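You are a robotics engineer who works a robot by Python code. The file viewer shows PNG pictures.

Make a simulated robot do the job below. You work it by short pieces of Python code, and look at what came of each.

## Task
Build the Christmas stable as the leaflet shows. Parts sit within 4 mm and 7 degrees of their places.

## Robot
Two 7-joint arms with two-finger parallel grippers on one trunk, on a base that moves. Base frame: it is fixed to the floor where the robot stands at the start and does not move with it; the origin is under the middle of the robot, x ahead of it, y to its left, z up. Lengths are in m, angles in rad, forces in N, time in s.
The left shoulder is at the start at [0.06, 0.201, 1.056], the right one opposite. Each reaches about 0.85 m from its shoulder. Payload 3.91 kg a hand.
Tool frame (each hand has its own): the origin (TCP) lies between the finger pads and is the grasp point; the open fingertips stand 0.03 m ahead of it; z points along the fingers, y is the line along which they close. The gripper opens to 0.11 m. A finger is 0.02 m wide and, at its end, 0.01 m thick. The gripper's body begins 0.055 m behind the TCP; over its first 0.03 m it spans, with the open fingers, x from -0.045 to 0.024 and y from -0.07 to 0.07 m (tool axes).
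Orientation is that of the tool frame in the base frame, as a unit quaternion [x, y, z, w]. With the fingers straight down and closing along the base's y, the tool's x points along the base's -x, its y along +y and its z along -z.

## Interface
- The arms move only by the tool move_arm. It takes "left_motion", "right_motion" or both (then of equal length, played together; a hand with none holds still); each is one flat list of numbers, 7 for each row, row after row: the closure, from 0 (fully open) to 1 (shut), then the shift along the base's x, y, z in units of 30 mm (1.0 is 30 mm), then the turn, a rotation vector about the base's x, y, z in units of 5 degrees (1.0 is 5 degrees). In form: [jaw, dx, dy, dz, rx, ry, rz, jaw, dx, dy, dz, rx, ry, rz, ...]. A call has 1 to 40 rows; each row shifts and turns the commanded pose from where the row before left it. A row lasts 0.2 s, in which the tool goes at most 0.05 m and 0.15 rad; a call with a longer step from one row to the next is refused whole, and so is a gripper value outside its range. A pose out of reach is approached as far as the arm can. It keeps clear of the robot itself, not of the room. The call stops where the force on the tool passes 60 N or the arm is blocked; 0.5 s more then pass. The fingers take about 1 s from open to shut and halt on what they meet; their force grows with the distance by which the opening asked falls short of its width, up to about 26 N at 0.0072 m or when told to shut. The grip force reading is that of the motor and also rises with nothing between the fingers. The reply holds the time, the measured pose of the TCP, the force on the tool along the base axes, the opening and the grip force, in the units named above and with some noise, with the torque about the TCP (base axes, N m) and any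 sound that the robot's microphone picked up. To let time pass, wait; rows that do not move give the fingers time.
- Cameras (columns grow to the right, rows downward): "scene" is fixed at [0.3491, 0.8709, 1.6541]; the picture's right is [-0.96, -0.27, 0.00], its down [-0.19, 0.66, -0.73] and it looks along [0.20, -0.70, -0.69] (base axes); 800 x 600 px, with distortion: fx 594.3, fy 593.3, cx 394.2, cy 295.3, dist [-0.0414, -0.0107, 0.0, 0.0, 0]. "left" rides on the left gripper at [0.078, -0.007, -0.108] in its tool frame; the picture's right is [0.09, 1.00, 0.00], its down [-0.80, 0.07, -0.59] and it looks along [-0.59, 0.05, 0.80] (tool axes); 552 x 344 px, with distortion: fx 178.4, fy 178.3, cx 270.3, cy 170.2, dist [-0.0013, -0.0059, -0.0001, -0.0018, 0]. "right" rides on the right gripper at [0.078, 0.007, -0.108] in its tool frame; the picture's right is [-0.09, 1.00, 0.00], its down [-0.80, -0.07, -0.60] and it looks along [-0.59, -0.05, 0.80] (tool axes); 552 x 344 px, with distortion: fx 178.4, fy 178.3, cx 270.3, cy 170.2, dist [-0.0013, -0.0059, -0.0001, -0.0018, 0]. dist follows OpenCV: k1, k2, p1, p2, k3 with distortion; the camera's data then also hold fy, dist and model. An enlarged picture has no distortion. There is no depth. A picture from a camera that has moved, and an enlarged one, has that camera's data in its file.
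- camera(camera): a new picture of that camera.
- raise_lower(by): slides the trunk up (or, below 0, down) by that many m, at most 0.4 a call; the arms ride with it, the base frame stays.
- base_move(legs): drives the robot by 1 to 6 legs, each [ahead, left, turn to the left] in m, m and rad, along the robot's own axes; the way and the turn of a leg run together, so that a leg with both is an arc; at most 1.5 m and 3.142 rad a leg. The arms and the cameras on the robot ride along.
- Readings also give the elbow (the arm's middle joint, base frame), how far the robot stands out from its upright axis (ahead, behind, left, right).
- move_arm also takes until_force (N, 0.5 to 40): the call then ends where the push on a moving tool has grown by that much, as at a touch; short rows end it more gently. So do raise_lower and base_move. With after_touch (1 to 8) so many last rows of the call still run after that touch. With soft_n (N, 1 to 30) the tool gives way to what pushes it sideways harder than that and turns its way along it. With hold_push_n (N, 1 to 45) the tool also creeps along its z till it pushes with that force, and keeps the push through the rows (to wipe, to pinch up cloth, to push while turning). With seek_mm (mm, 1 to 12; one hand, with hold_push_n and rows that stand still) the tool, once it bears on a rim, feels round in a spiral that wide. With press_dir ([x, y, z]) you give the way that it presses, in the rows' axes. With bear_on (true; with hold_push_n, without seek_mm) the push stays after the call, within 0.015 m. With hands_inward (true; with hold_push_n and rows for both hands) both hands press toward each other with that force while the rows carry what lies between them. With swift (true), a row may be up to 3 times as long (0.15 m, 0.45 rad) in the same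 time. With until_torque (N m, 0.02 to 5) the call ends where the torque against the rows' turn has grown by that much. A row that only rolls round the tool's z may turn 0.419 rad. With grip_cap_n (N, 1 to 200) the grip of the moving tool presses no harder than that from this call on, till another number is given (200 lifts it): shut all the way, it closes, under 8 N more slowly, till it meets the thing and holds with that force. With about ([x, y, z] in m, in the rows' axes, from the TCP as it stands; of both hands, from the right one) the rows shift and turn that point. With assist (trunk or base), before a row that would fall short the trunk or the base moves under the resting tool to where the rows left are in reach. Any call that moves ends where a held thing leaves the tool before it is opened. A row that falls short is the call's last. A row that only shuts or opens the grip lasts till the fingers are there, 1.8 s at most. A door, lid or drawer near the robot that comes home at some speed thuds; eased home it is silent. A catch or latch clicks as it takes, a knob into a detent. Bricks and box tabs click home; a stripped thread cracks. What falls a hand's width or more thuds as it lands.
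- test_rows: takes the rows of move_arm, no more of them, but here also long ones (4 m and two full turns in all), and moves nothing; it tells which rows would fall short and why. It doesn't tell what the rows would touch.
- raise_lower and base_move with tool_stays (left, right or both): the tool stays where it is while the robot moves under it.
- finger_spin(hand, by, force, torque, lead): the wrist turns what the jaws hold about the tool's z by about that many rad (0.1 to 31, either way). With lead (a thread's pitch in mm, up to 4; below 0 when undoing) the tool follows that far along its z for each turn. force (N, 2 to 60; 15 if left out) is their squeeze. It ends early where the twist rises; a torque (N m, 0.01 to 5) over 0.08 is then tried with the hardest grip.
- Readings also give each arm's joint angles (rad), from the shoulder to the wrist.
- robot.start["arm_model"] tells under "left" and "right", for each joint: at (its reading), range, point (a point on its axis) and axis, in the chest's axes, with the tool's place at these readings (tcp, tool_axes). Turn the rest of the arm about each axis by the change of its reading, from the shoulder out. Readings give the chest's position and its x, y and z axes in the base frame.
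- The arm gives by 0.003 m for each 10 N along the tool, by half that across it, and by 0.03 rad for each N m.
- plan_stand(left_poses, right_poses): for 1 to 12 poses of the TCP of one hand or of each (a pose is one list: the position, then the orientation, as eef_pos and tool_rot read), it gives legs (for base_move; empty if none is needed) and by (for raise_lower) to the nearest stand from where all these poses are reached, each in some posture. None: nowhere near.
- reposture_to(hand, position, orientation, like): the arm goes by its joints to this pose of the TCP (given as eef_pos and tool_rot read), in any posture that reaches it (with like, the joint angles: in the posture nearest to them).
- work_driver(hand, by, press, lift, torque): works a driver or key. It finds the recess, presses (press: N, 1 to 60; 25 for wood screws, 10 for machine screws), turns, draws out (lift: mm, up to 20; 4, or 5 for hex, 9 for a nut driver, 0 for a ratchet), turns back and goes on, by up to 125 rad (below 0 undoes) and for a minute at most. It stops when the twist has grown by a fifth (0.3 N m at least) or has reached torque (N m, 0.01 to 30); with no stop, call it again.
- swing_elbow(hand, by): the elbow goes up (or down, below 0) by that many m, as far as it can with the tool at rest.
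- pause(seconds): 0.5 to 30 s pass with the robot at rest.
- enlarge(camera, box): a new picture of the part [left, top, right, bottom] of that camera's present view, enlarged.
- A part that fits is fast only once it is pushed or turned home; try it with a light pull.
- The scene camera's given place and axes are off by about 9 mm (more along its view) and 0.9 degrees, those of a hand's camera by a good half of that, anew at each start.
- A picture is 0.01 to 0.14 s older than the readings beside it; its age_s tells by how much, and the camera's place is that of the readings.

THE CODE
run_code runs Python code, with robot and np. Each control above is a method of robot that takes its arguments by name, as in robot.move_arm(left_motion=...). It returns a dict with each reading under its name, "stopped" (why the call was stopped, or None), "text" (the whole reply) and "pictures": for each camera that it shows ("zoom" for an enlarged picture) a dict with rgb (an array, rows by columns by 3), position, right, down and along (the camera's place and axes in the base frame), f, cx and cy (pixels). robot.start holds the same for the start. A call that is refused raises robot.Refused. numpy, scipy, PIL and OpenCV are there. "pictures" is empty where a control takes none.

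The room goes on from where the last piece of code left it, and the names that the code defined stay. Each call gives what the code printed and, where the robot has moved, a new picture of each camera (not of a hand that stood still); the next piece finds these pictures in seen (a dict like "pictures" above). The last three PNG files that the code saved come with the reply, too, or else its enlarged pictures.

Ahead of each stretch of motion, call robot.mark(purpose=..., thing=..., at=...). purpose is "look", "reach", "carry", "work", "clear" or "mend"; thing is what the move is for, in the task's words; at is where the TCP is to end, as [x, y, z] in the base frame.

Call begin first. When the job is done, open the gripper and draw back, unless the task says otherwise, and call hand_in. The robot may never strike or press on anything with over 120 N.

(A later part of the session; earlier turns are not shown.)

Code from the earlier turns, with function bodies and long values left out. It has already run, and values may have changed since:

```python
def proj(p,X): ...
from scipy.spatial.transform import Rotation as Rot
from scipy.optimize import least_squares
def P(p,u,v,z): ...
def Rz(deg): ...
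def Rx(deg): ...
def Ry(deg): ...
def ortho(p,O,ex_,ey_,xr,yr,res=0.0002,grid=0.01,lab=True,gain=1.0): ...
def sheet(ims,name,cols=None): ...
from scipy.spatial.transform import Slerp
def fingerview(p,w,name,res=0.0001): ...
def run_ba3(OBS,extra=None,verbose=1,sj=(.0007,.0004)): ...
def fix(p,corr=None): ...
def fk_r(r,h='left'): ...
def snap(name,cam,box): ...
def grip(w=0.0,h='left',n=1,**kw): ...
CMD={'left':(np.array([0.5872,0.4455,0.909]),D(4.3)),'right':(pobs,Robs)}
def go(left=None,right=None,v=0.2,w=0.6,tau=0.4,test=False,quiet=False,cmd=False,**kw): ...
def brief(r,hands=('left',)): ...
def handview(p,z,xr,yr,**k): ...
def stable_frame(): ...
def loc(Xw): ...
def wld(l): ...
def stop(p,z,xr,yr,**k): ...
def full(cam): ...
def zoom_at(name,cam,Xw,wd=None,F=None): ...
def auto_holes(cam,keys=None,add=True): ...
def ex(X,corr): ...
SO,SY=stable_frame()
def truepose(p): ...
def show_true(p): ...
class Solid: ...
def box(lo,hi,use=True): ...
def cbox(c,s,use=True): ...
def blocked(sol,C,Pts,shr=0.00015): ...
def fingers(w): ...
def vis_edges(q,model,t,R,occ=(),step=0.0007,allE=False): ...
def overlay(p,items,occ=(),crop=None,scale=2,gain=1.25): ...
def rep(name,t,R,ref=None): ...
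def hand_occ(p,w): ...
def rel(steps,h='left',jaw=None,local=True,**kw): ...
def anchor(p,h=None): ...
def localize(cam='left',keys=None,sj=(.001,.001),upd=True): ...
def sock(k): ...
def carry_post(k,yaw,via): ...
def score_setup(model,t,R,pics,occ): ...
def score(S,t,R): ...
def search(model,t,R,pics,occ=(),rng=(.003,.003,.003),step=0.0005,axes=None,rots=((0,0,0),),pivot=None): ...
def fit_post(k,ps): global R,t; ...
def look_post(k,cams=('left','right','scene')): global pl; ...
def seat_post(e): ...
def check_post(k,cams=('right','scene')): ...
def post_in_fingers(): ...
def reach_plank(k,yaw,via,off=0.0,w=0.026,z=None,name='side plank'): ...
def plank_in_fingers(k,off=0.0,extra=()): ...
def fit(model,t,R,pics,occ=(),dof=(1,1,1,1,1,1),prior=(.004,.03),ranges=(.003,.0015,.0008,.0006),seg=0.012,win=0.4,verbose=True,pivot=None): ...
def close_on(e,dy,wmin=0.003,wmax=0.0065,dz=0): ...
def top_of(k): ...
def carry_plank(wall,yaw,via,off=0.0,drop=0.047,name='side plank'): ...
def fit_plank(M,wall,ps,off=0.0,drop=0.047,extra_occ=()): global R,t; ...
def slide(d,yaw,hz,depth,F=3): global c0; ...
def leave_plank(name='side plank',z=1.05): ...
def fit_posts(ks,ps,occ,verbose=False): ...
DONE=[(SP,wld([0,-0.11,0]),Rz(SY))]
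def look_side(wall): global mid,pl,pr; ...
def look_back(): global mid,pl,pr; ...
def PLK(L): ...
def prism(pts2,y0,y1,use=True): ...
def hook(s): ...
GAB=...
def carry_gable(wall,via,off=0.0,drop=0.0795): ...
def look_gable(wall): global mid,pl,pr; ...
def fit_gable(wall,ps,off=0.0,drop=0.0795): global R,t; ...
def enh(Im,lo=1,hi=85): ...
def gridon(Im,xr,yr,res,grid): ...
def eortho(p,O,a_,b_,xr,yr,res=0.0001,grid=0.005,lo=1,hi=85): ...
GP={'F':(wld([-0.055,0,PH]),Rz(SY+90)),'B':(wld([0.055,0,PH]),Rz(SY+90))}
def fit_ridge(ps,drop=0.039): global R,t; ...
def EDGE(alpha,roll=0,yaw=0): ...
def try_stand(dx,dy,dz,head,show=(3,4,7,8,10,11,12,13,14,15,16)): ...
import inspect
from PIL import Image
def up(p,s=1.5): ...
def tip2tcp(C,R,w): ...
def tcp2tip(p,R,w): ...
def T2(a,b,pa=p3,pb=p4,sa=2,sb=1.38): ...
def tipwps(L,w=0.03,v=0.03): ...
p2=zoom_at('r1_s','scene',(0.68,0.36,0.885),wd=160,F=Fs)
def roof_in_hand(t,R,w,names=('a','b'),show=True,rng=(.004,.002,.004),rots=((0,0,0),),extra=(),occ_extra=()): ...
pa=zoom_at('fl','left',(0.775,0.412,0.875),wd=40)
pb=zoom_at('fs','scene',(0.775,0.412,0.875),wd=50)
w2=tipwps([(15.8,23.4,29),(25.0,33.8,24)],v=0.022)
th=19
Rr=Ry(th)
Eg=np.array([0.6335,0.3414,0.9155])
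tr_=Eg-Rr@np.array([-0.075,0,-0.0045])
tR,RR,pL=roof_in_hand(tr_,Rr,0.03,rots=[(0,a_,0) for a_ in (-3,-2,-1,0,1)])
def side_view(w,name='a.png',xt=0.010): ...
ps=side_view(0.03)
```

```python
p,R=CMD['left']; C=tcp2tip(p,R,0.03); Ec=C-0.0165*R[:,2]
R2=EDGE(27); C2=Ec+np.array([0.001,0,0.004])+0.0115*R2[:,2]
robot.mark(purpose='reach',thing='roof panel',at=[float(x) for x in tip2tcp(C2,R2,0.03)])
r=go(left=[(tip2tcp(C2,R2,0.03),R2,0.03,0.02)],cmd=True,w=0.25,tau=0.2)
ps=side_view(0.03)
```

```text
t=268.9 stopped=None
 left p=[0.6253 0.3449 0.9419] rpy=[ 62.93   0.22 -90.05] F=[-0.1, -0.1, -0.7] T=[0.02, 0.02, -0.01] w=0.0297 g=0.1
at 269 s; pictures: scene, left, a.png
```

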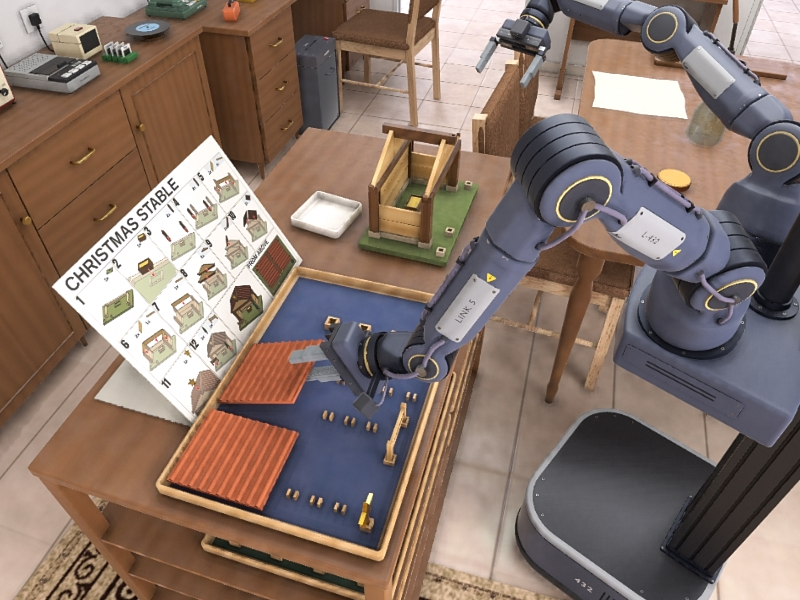

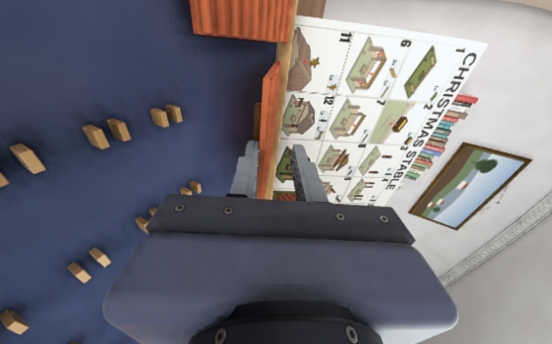

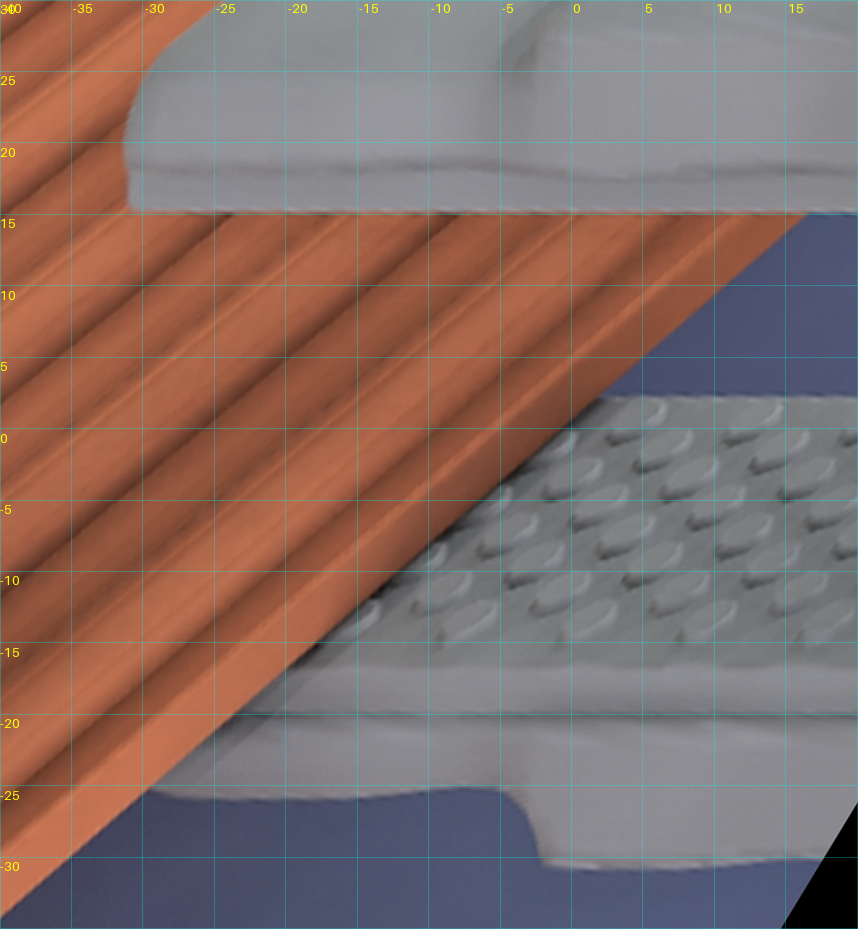

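```python
p,R=CMD['left']
robot.mark(purpose='reach',thing='roof panel',at=[float(x) for x in p])
r=go(left=[(p+np.array([-0.0003,0,-0.0003]),EDGE(25.5),0.0,0.0008)],cmd=True,tau=0.2)
r=grip(0.0,n=2)
ps=side_view(0.005)
Fl=full('left'); tp,Rt=truepose(Fl); pl=zoom_at('g','left',tp+Rt@np.array([0.015,0,0.025]),wd=110,F=Fl); up(pl,2).save('b.png')
```

```text
t=269.9 stopped=None
 left p=[0.6231 0.3431 0.9429] rpy=[ 64.12  -0.11 -89.97] F=[-2.4, 1.0, 0.6] T=[-0.01, 0.09, -0.11] w=0.0075 g=25.9
t=270.4 stopped=None
 left p=[0.6232 0.3433 0.9429] rpy=[ 64.12   0.06 -90.25] F=[-2.1, 0.3, -0.6] T=[-0.03, 0.11, -0.07] w=0.0075 g=25.9 | meanF [[-1.62, 0.33, 0.08]]
at 270 s; pictures: scene, left, a.png, b.png
```

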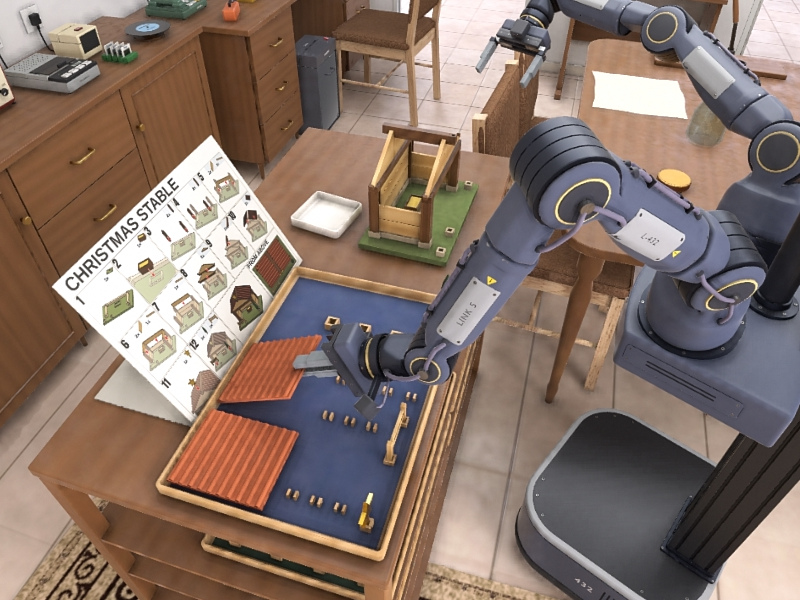

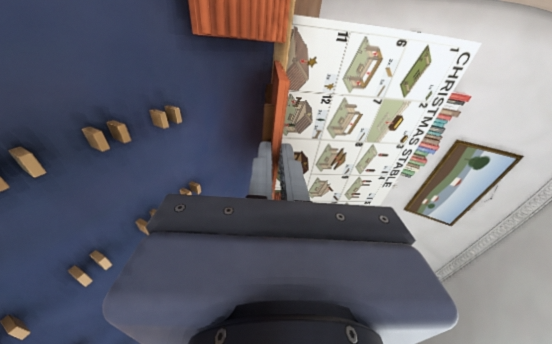

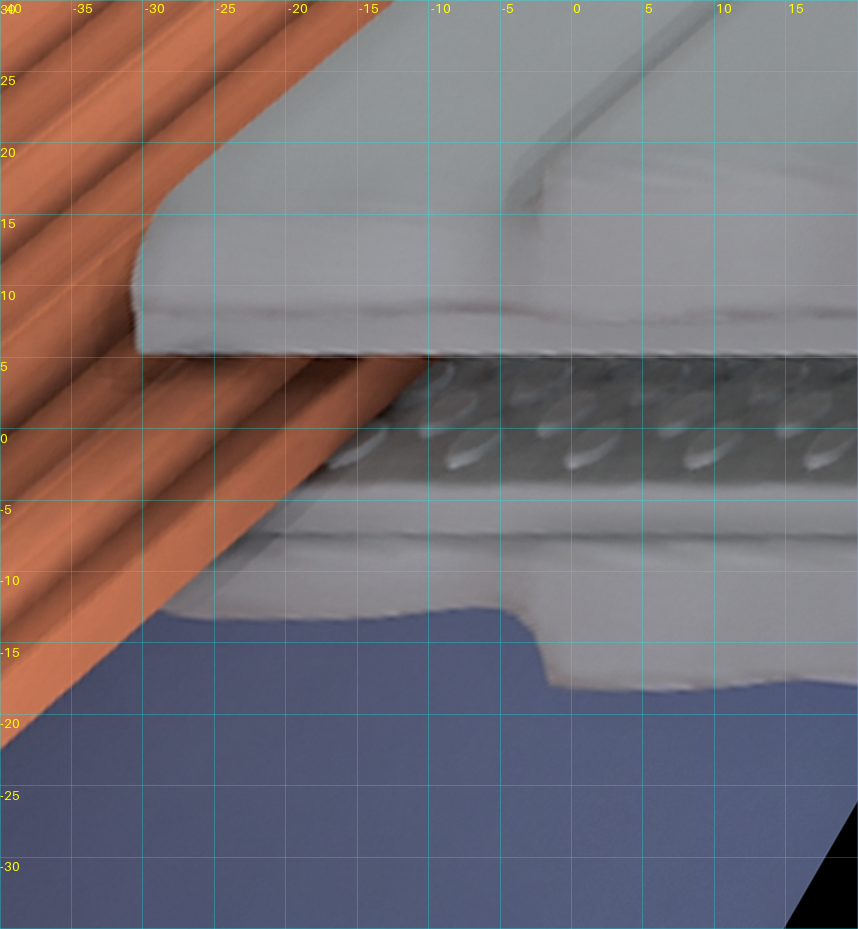

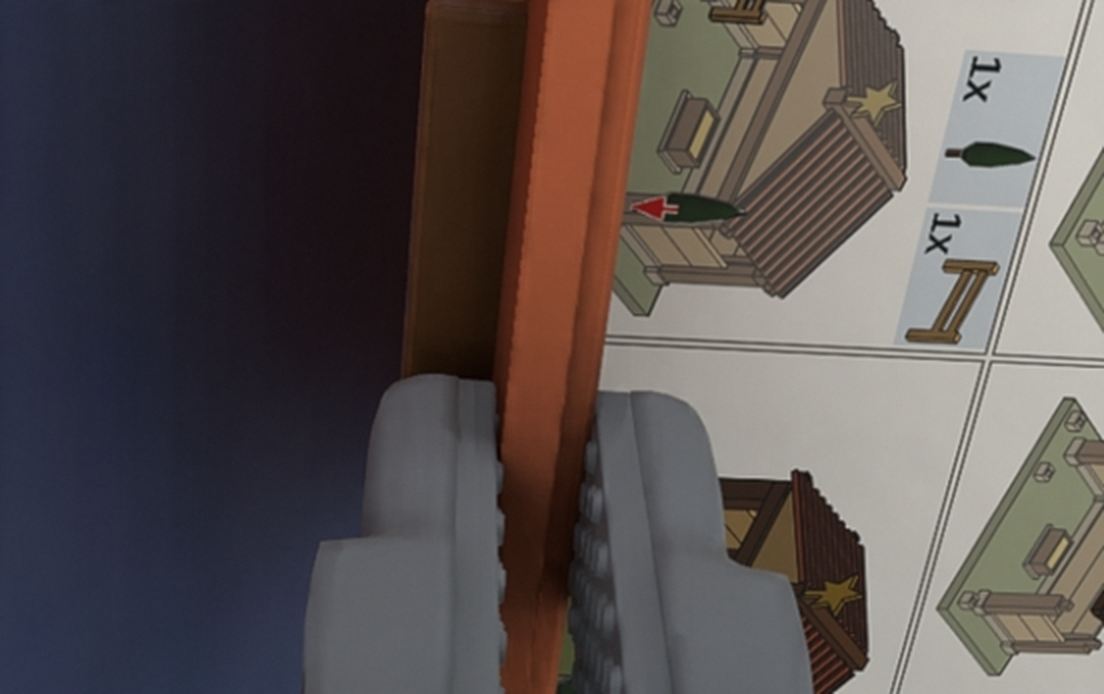

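```python
p,R=CMD['left']
pe=p+np.array([-0.025,-0.005,0.04])
robot.mark(purpose='carry',thing='roof panel',at=[float(x) for x in pe])
r=go(left=[(p+np.array([-0.008,0,0.012]),EDGE(24.5),0.0,0.04),(pe,EDGE(18),0.0,0.06)],cmd=True,w=0.3,tau=0.4)
Fl=full('left'); tp,Rt=truepose(Fl)
B_=np.array([[0,1,0],[0,0,1],[1,0,0]],float).T   # panel frame -> tool: R_tool = R_panel @ B_
Rr=Rt@B_.T; tr_=tp+Rt@np.array([0,0.001,0.0156+0.075])
ROOF=[box([-.075,-.0645,-.005],[.075,.0645,0.0])]
tR,RR,pL=roof_in_hand(tr_,Rr,0.0075,rng=(.002,.002,.002),rots=[(0,a_,0) for a_ in (-1,0,1,2,3)])
print('in hand',(Rt.T@(tR-tp)*1000).round(1),Rot.from_matrix((Rt@B_.T).T@RR).as_euler('xyz',degrees=True).round(2))
```

```text
t=272.1 stopped=None
 left p=[0.5996 0.3395 0.982 ] rpy=[ 71.7    0.23 -90.04] F=[0.2, 0.0, -1.1] T=[0.01, 0.09, -0.03] w=0.0075 g=26.4
fit n [24, 8, 23, 64] med mm [0.28, 0.06, 0.27, 0.12] sd [0.11 0.09 0.09 1.51 0.86 1.6 ]
roof [0.6854 0.339  0.9555] [ 0.16 18.8   0.05]  edge in tool [-0.3 -1.2 15.1] depth 12.9
in hand [-0.3  2.3 90.1] [-0.05  0.73 -0.01]
at 272 s; pictures: scene, left, fit.png
```

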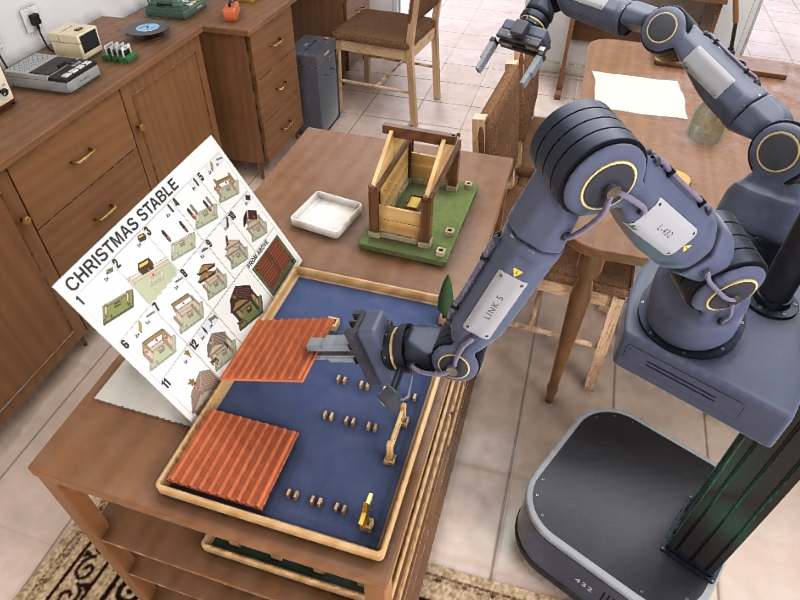

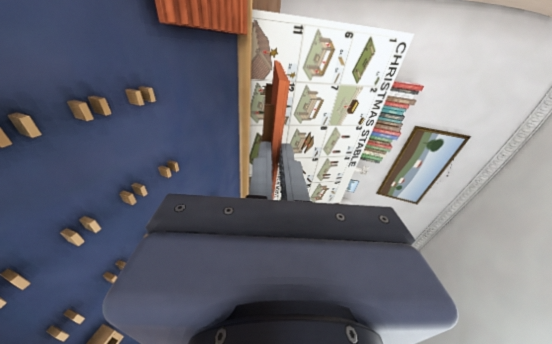

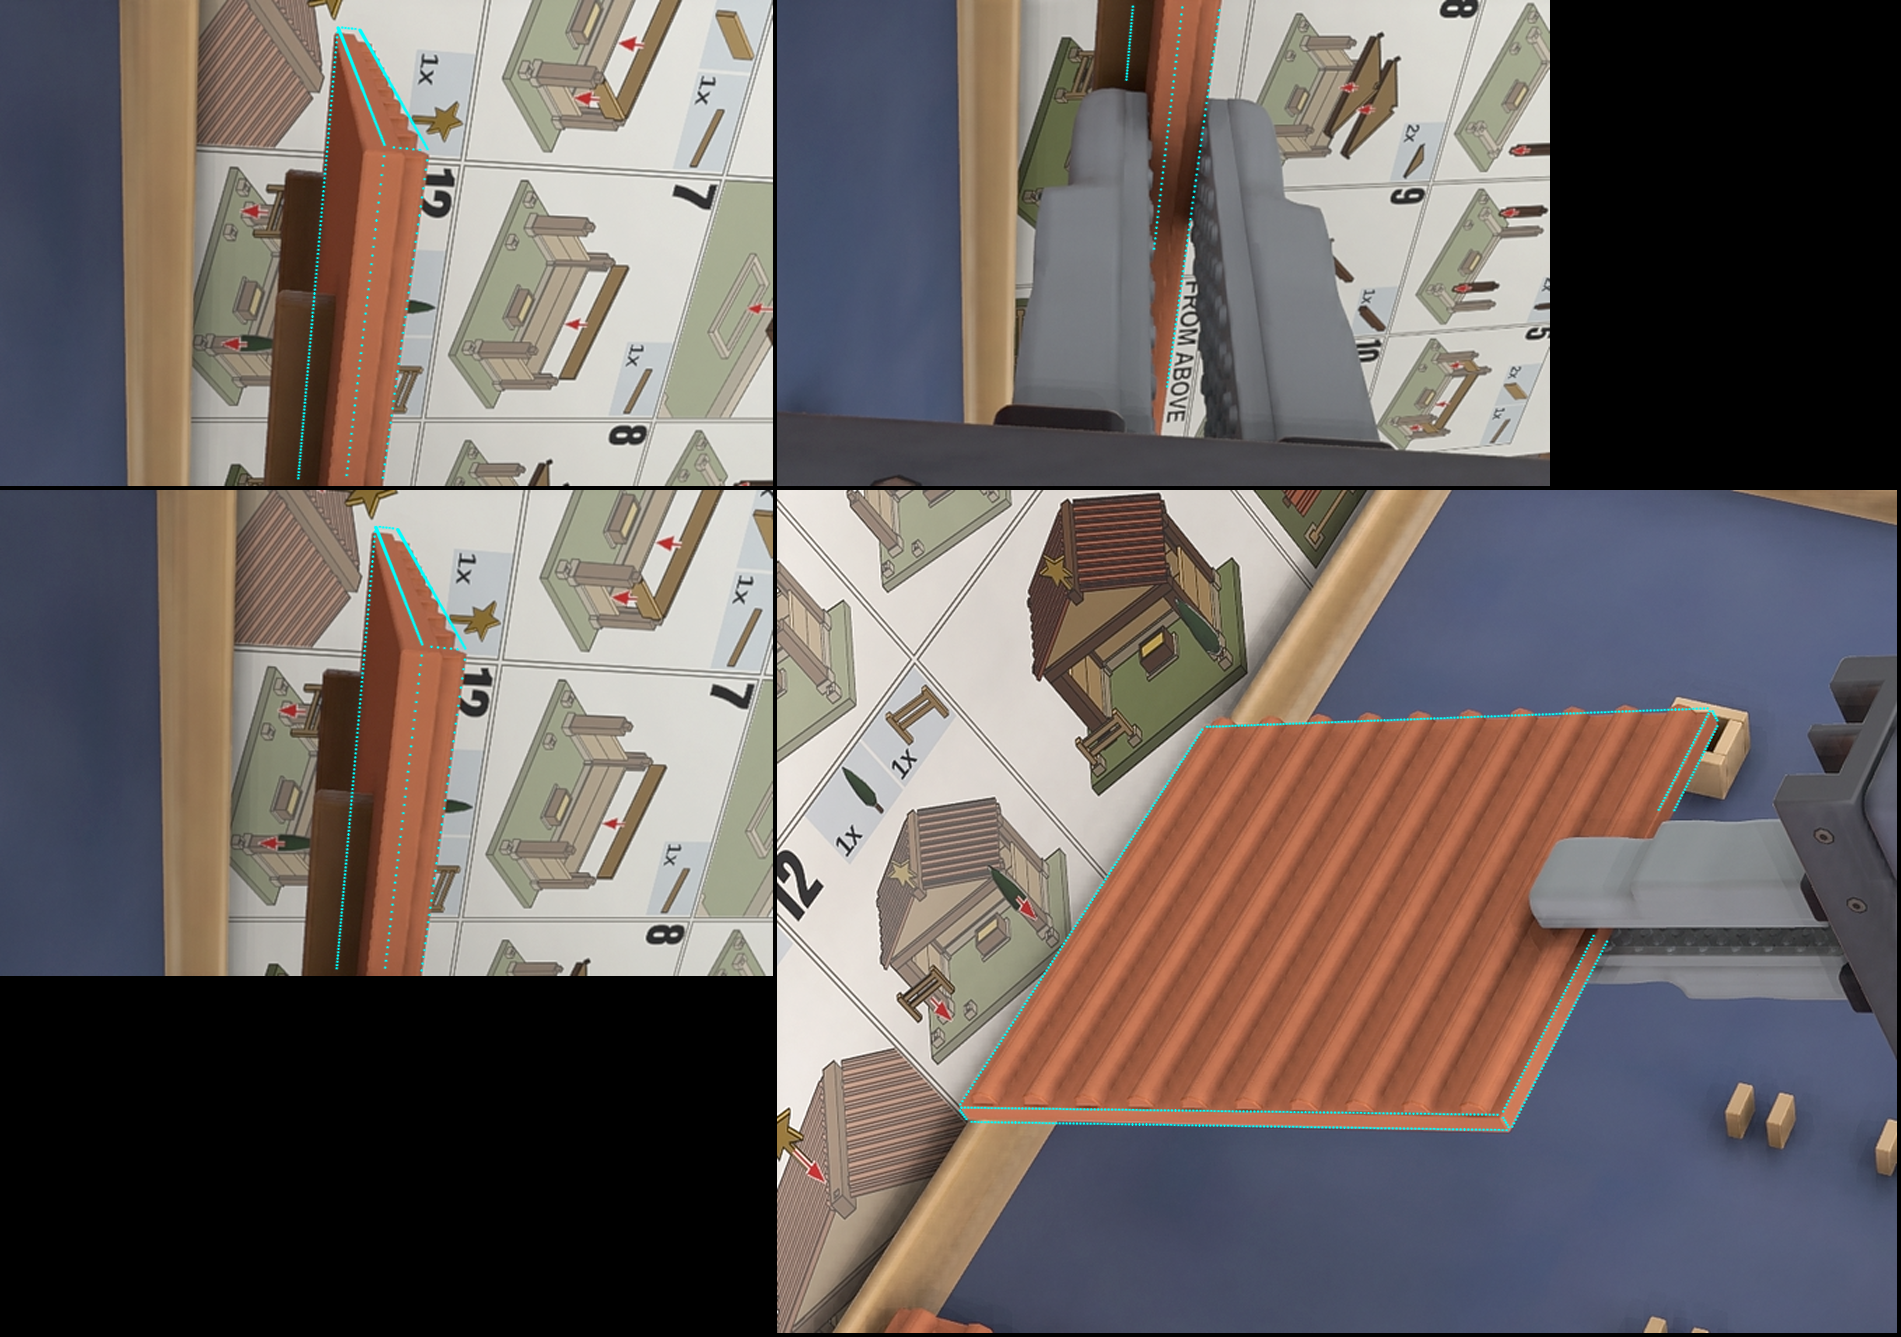

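```python
pa=snap('bt1','left',[240,55,310,125]); up(pa,2.5).save('a.png'); print(pa['rgb'].shape)
```

```text
(347, 552, 3)
at 272 s; pictures: a.png
```

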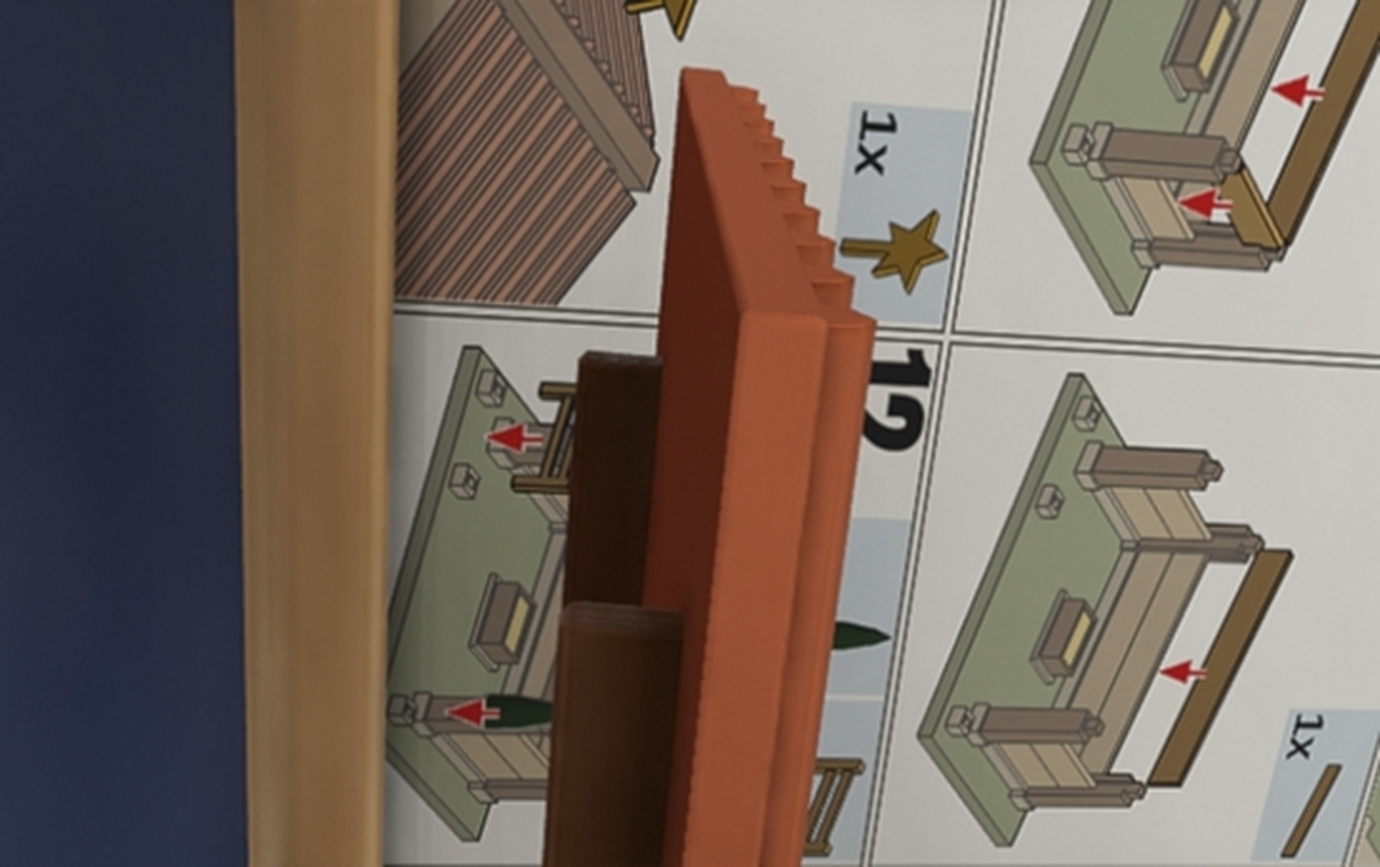

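```python
q=fix(pa); tp,Rt=truepose(pa); cam_t=Rt.T@(q['position']-tp); print('cam in tool',cam_t)
obs={'nb':(742,314),'nt':(824,318),'fb':(682,67),'ft':(722,70),'F_ft':(683,635),'F_fb':(559,630),'F_rb':(565,600),'F_rt':(684,606),'R_fb':(579,364),'R_rb':(582,351),'R_ft':(660,367),'R_rt':(661,355)}
def model_pts(x):
    xo,tb,yb,hb,L,Tt=x[:6]
    return {'nb':(-.075,L,-Tt),'nt':(-.075,L,0),'fb':(.075,L,-Tt),'ft':(.075,L,0),'F_ft':(-xo,yb,-Tt),'F_fb':(-xo,yb,-Tt-hb),'F_rb':(-xo+tb,yb,-Tt-hb),'F_rt':(-xo+tb,yb,-Tt),
      'R_fb':(xo-tb,yb,-Tt-hb),'R_rb':(xo,yb,-Tt-hb),'R_ft':(xo-tb,yb,-Tt),'R_rt':(xo,yb,-Tt)}
def f(x):
    Rp=Rt@B_.T@Rot.from_rotvec(x[9:12]).as_matrix(); t=tp+Rt@(np.array([0,0.0005,0.0905])+x[6:9]); M=model_pts(x)
    e=[(proj(q,t+Rp@np.array(M[k]))-((np.array(v)+.5)/2.5-.5))/0.7 for k,v in obs.items()]
    return np.concatenate([np.ravel(e),[(x[4]-0.0645)/0.0007,(x[5]-0.005)/0.0005],x[6:9]/[0.002,0.001,0.0007],x[9:12]/[0.01,0.02,0.006]])
s=least_squares(f,[.05,.008,.04,.01,.0645,.005,0,0,0,0,0,0],x_scale=.001); sd=np.sqrt(np.diag(np.linalg.inv(s.jac.T@s.jac)))
print((s.x*1000).round(2)); print((sd*1000).round(2)); print(np.abs(s.fun).max())
```

```text
cam in tool [ 0.0851 -0.0125 -0.1184]
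[50.56  7.16 39.38  8.77 64.36  4.65 -1.13  0.09  0.01 -2.68  1.74 -2.88]
[0.36 0.39 0.67 0.11 0.66 0.11 0.67 0.25 0.69 3.77 0.78 0.92]
1.6959771303403062
at 272 s; pictures: none, as the robot has not moved
```

```python
for s_ in GAB: print((s_.V.min(0)*1000).round(1),(s_.V.max(0)*1000).round(1),len(s_.V))
for k in 'FB': print(k,(loc(GP[k][0])*1000).round(2),Rot.from_matrix(Rz(-SY)@GP[k][1]).as_euler('xyz',degrees=True).round(2))
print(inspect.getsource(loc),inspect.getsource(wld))
Fr=full('right'); Fs=full('scene')
hk=wld(np.array([-0.0545,-0.124,0.116])); 
p5=zoom_at('hkr','right',hk,wd=40,F=Fr); up(p5,2).rotate(180).save('a.png')
hk2=wld(np.array([-0.0545,0.124,0.116])); p6=zoom_at('hks','scene',hk2,wd=40,F=Fs); up(p6,1.3).save('b.png')
```

```text
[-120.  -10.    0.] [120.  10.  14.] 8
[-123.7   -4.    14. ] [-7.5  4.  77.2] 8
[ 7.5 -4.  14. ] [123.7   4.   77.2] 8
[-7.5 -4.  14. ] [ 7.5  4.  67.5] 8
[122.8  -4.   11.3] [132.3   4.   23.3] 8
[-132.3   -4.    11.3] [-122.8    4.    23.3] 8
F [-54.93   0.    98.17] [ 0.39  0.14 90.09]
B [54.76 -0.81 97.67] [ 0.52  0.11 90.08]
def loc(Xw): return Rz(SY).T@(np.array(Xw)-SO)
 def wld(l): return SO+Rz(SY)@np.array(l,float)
at 272 s; pictures: a.png, b.png
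```

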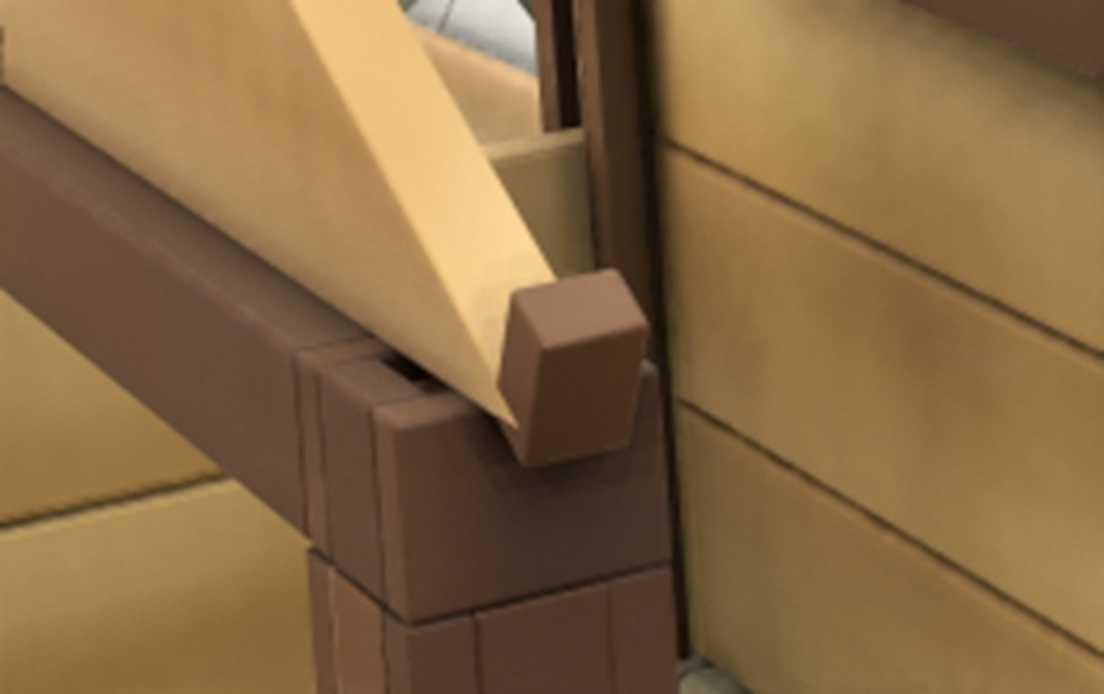

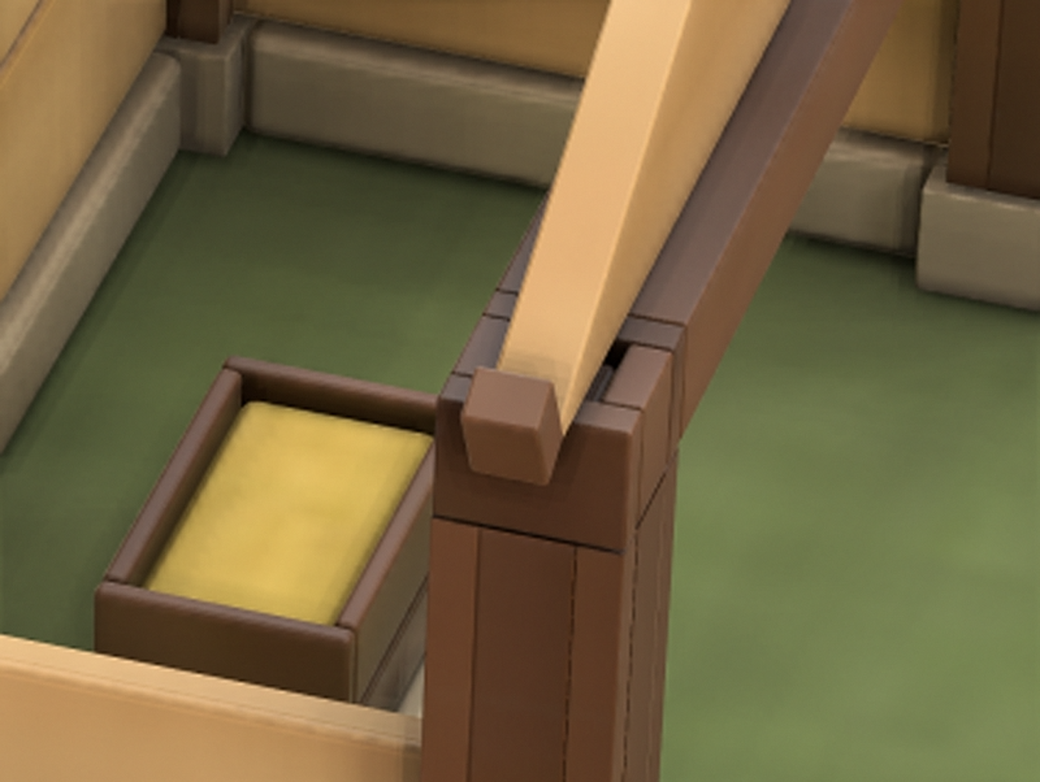

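```python
TH=0.0047; HB=0.009
ROOF=[box([-.075,-.0645,-TH],[.075,.0645,0.0]),box([-.0503,-.039,-TH-HB],[-.0433,.039,-TH]),box([.0433,-.039,-TH-HB],[.0503,.039,-TH])]
for i in range(10):
    xc=-0.0675+0.015*i; ROOF.append(box([xc-.002,-.063,0.0],[xc+.002,.063,0.003],False))
def roof_target(side,gap=0.001,xc=0.0003,yc=-0.0004):
    c,s=np.cos(np.radians(28)),np.sin(np.radians(28))
    u=np.array([0,-side*c,s]); n=np.array([0,side*s,c])
    t=np.array([xc,yc+side*0.1237,0.1132])+u*(0.0645+gap)+n*TH
    return wld(t),Rz(SY)@Rx(-28*side)
def tool_for(t,R,tin,Rin):
    Rt=R@Rin.T; return t-Rt@tin,Rt
tin=np.array([-0.0005,0.0006,0.0905]); Rin=B_.T@Ry(0.3)
tT,RT=roof_target(-1); pT,RtT=tool_for(tT,RT,tin,Rin); print(pT,loc(tT))
phov=pT+np.array([-0.001,0,0.022])
Rmid=Slerp([0,1],Rot.from_matrix([EDGE(0),RtT]))(0.3).as_matrix()
wp=[((0.54,0.22,1.10),EDGE(4),0.0),((0.512,-0.08,1.135),Rmid,0.0),(phov+[0,0,0.055],RtT,0.0),(phov,RtT,0.0,0.08)]
go(left=wp,cmd=True,test=True,v=0.16,w=0.45,tau=0.6)
robot.mark(purpose='carry',thing='roof panel',at=[float(x) for x in pT])
r=go(left=wp,cmd=True,v=0.16,w=0.45,tau=0.6)
print(r['left_joint angles'])
```

```text
[ 0.507  -0.2467  1.0376] [ 0.0003 -0.0685  0.1481]
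27 every row is in reach
t=278.4 stopped=None
 left p=[ 0.5052 -0.2468  1.0591] rpy=[ 90.02  28.09 -92.54] F=[-0.7, -0.2, -1.6] T=[0.0, 0.08, -0.01] w=0.0075 g=26.0
[-0.426, 1.148, 0.206, 1.635, 0.808, -1.602, -2.772]
at 278 s; pictures: scene, left
```

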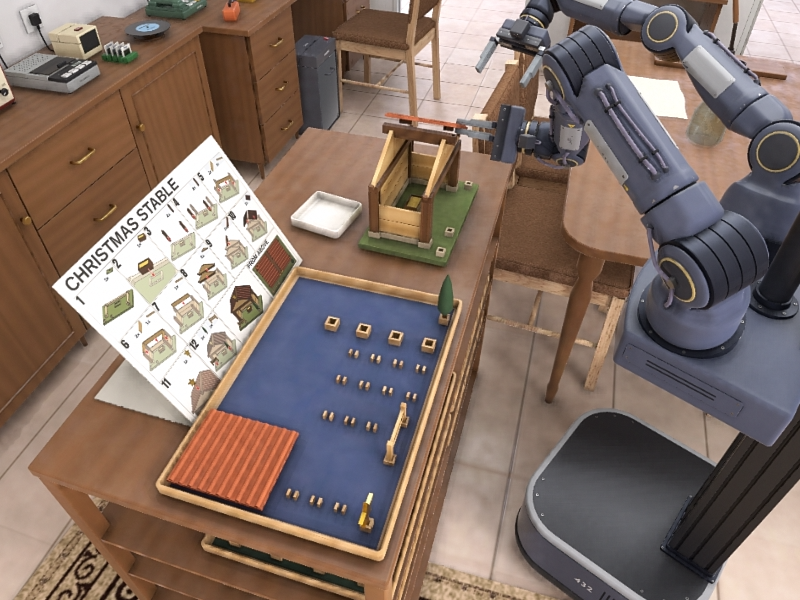

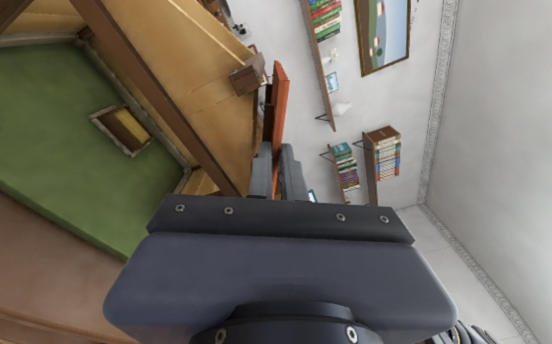

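```python
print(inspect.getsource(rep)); print(type(DONE),len(DONE))
Fl=full('left'); Fs=full('scene'); Fr=full('right')
Image.fromarray(Fr['rgb']).rotate(180).resize((1104,688),Image.LANCZOS).save('c.png')
pS=zoom_at('hs','scene',wld([0,-0.02,0.185]),wd=110,F=Fs); up(pS,1.6).save('a.png')
pL=snap('hl','left',[220,45,320,150]); up(pL,2.2).save('b.png')
```

```text
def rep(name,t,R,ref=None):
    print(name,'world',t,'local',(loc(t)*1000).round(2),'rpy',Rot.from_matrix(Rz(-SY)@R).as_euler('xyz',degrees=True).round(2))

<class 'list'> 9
at 278 s; pictures: c.png, a.png, b.png
```

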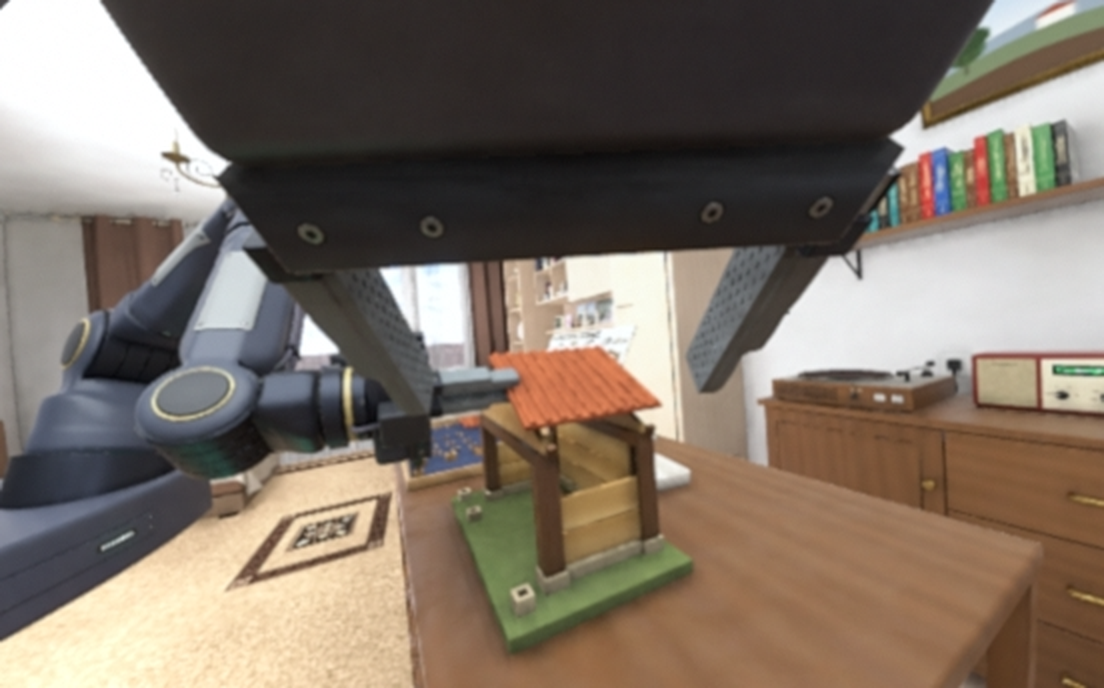

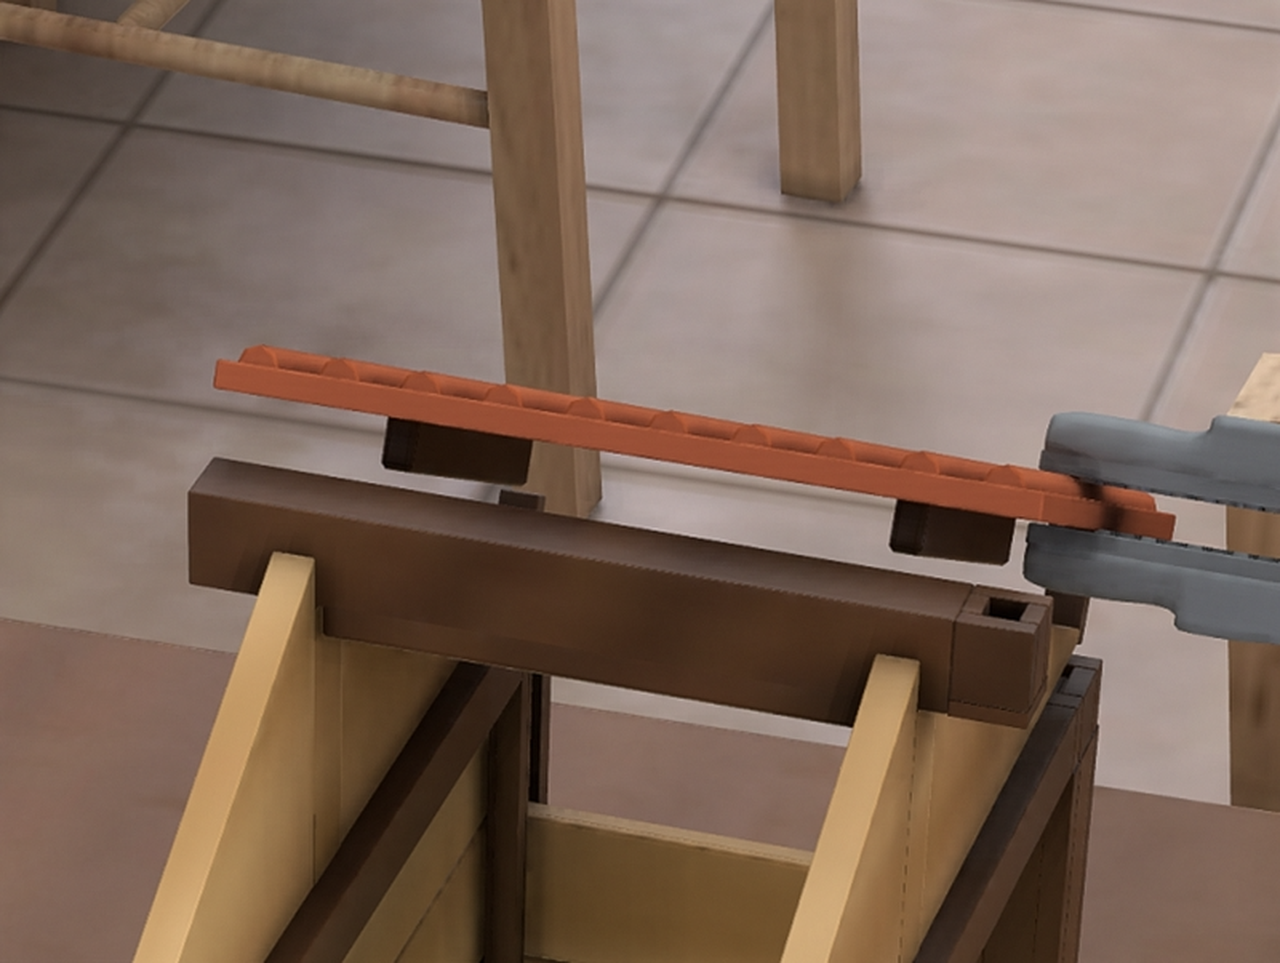

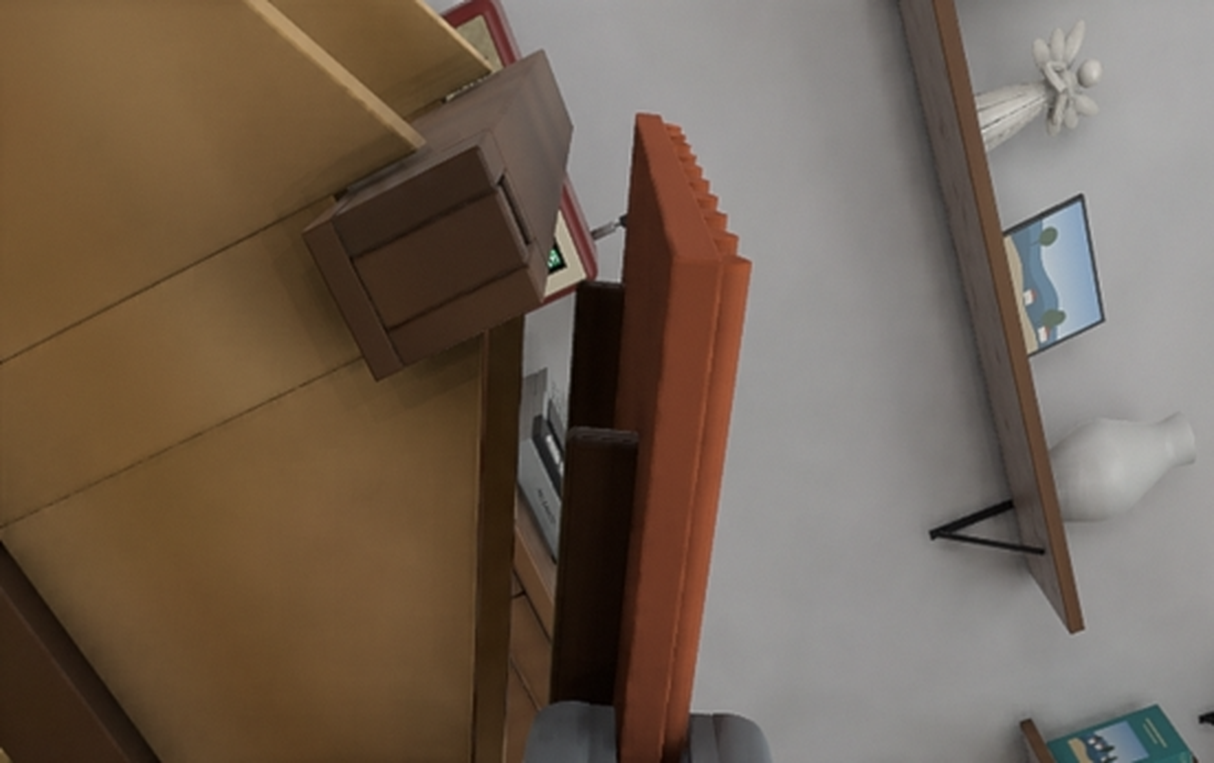

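```python
def mkroof(xo=.0500,tb=.004,yb=.039,hb=.009,L=.0645,th=.0047,ribs=True):
    M=[box([-.075,-L,-th],[.075,L,0.0]),box([-xo,-yb,-th-hb],[-xo+tb,yb,-th]),box([xo-tb,-yb,-th-hb],[xo,yb,-th])]
    if ribs:
        for i in range(10):
            xc=-0.0675+0.015*i; M.append(box([xc-.003,-L+.0015,0.0],[xc+.003,L-.0015,0.003],False))
    return M
ROOF=mkroof()
pRr=localize('right')
Fr=full('right')
tp,Rt=truepose(pL); t0=tp+Rt@tin; R0=Rt@Rin
pR1=zoom_at('hr1','right',t0,wd=100,F=Fr)
pS1=zoom_at('hs1','scene',t0+R0@[0.05,0.04,-0.005],wd=60,F=Fs); pS2=zoom_at('hs2','scene',t0+R0@[-0.05,0.04,-0.005],wd=60,F=Fs)
occ=[hand_occ(pL,0.0075)]+DONE
pics=[pL,pR1,pS1,pS2]
rep('pred',t0,R0)
t1,R1=search(ROOF,t0,R0,pics,occ,rng=(.002,.002,.002),step=0.001)
t1,R1=fit(ROOF,t1,R1,pics,occ); rep('fit',t1,R1)
sheet([overlay(p,[(ROOF,t1,R1)]+DONE[-3:],occ+[(ROOF,t1,R1)],scale=1.5 if p['cam']!='scene' else 1.1) for p in pics],'fit.png',2)
```

```text
f1 [-0.12 -0.26] [8.8 8.5] 0.93; f2 [-0.09 -0.06] [8.8 8.5] 0.94; tr [-0.1 -0.2] [8.7 8.6] 0.95; 
right jit [ 0.34 -0.05 -0.42  0.02  0.37  0.37] res 0.3
pred world [ 0.5943 -0.2512  1.0582] local [ -2.79 -68.5  168.  ] rpy [27.97  0.3  -0.18]
fit n [31, 58, 37, 62] med mm [0.3, 0.12, 0.12, 0.18] sd [0.1  0.14 0.07 0.76 1.   1.74]
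fit world [ 0.598  -0.2505  1.0602] local [  0.87 -67.68 169.99] rpy [28.09  0.22 -0.33]
at 278 s; pictures: fit.png
```

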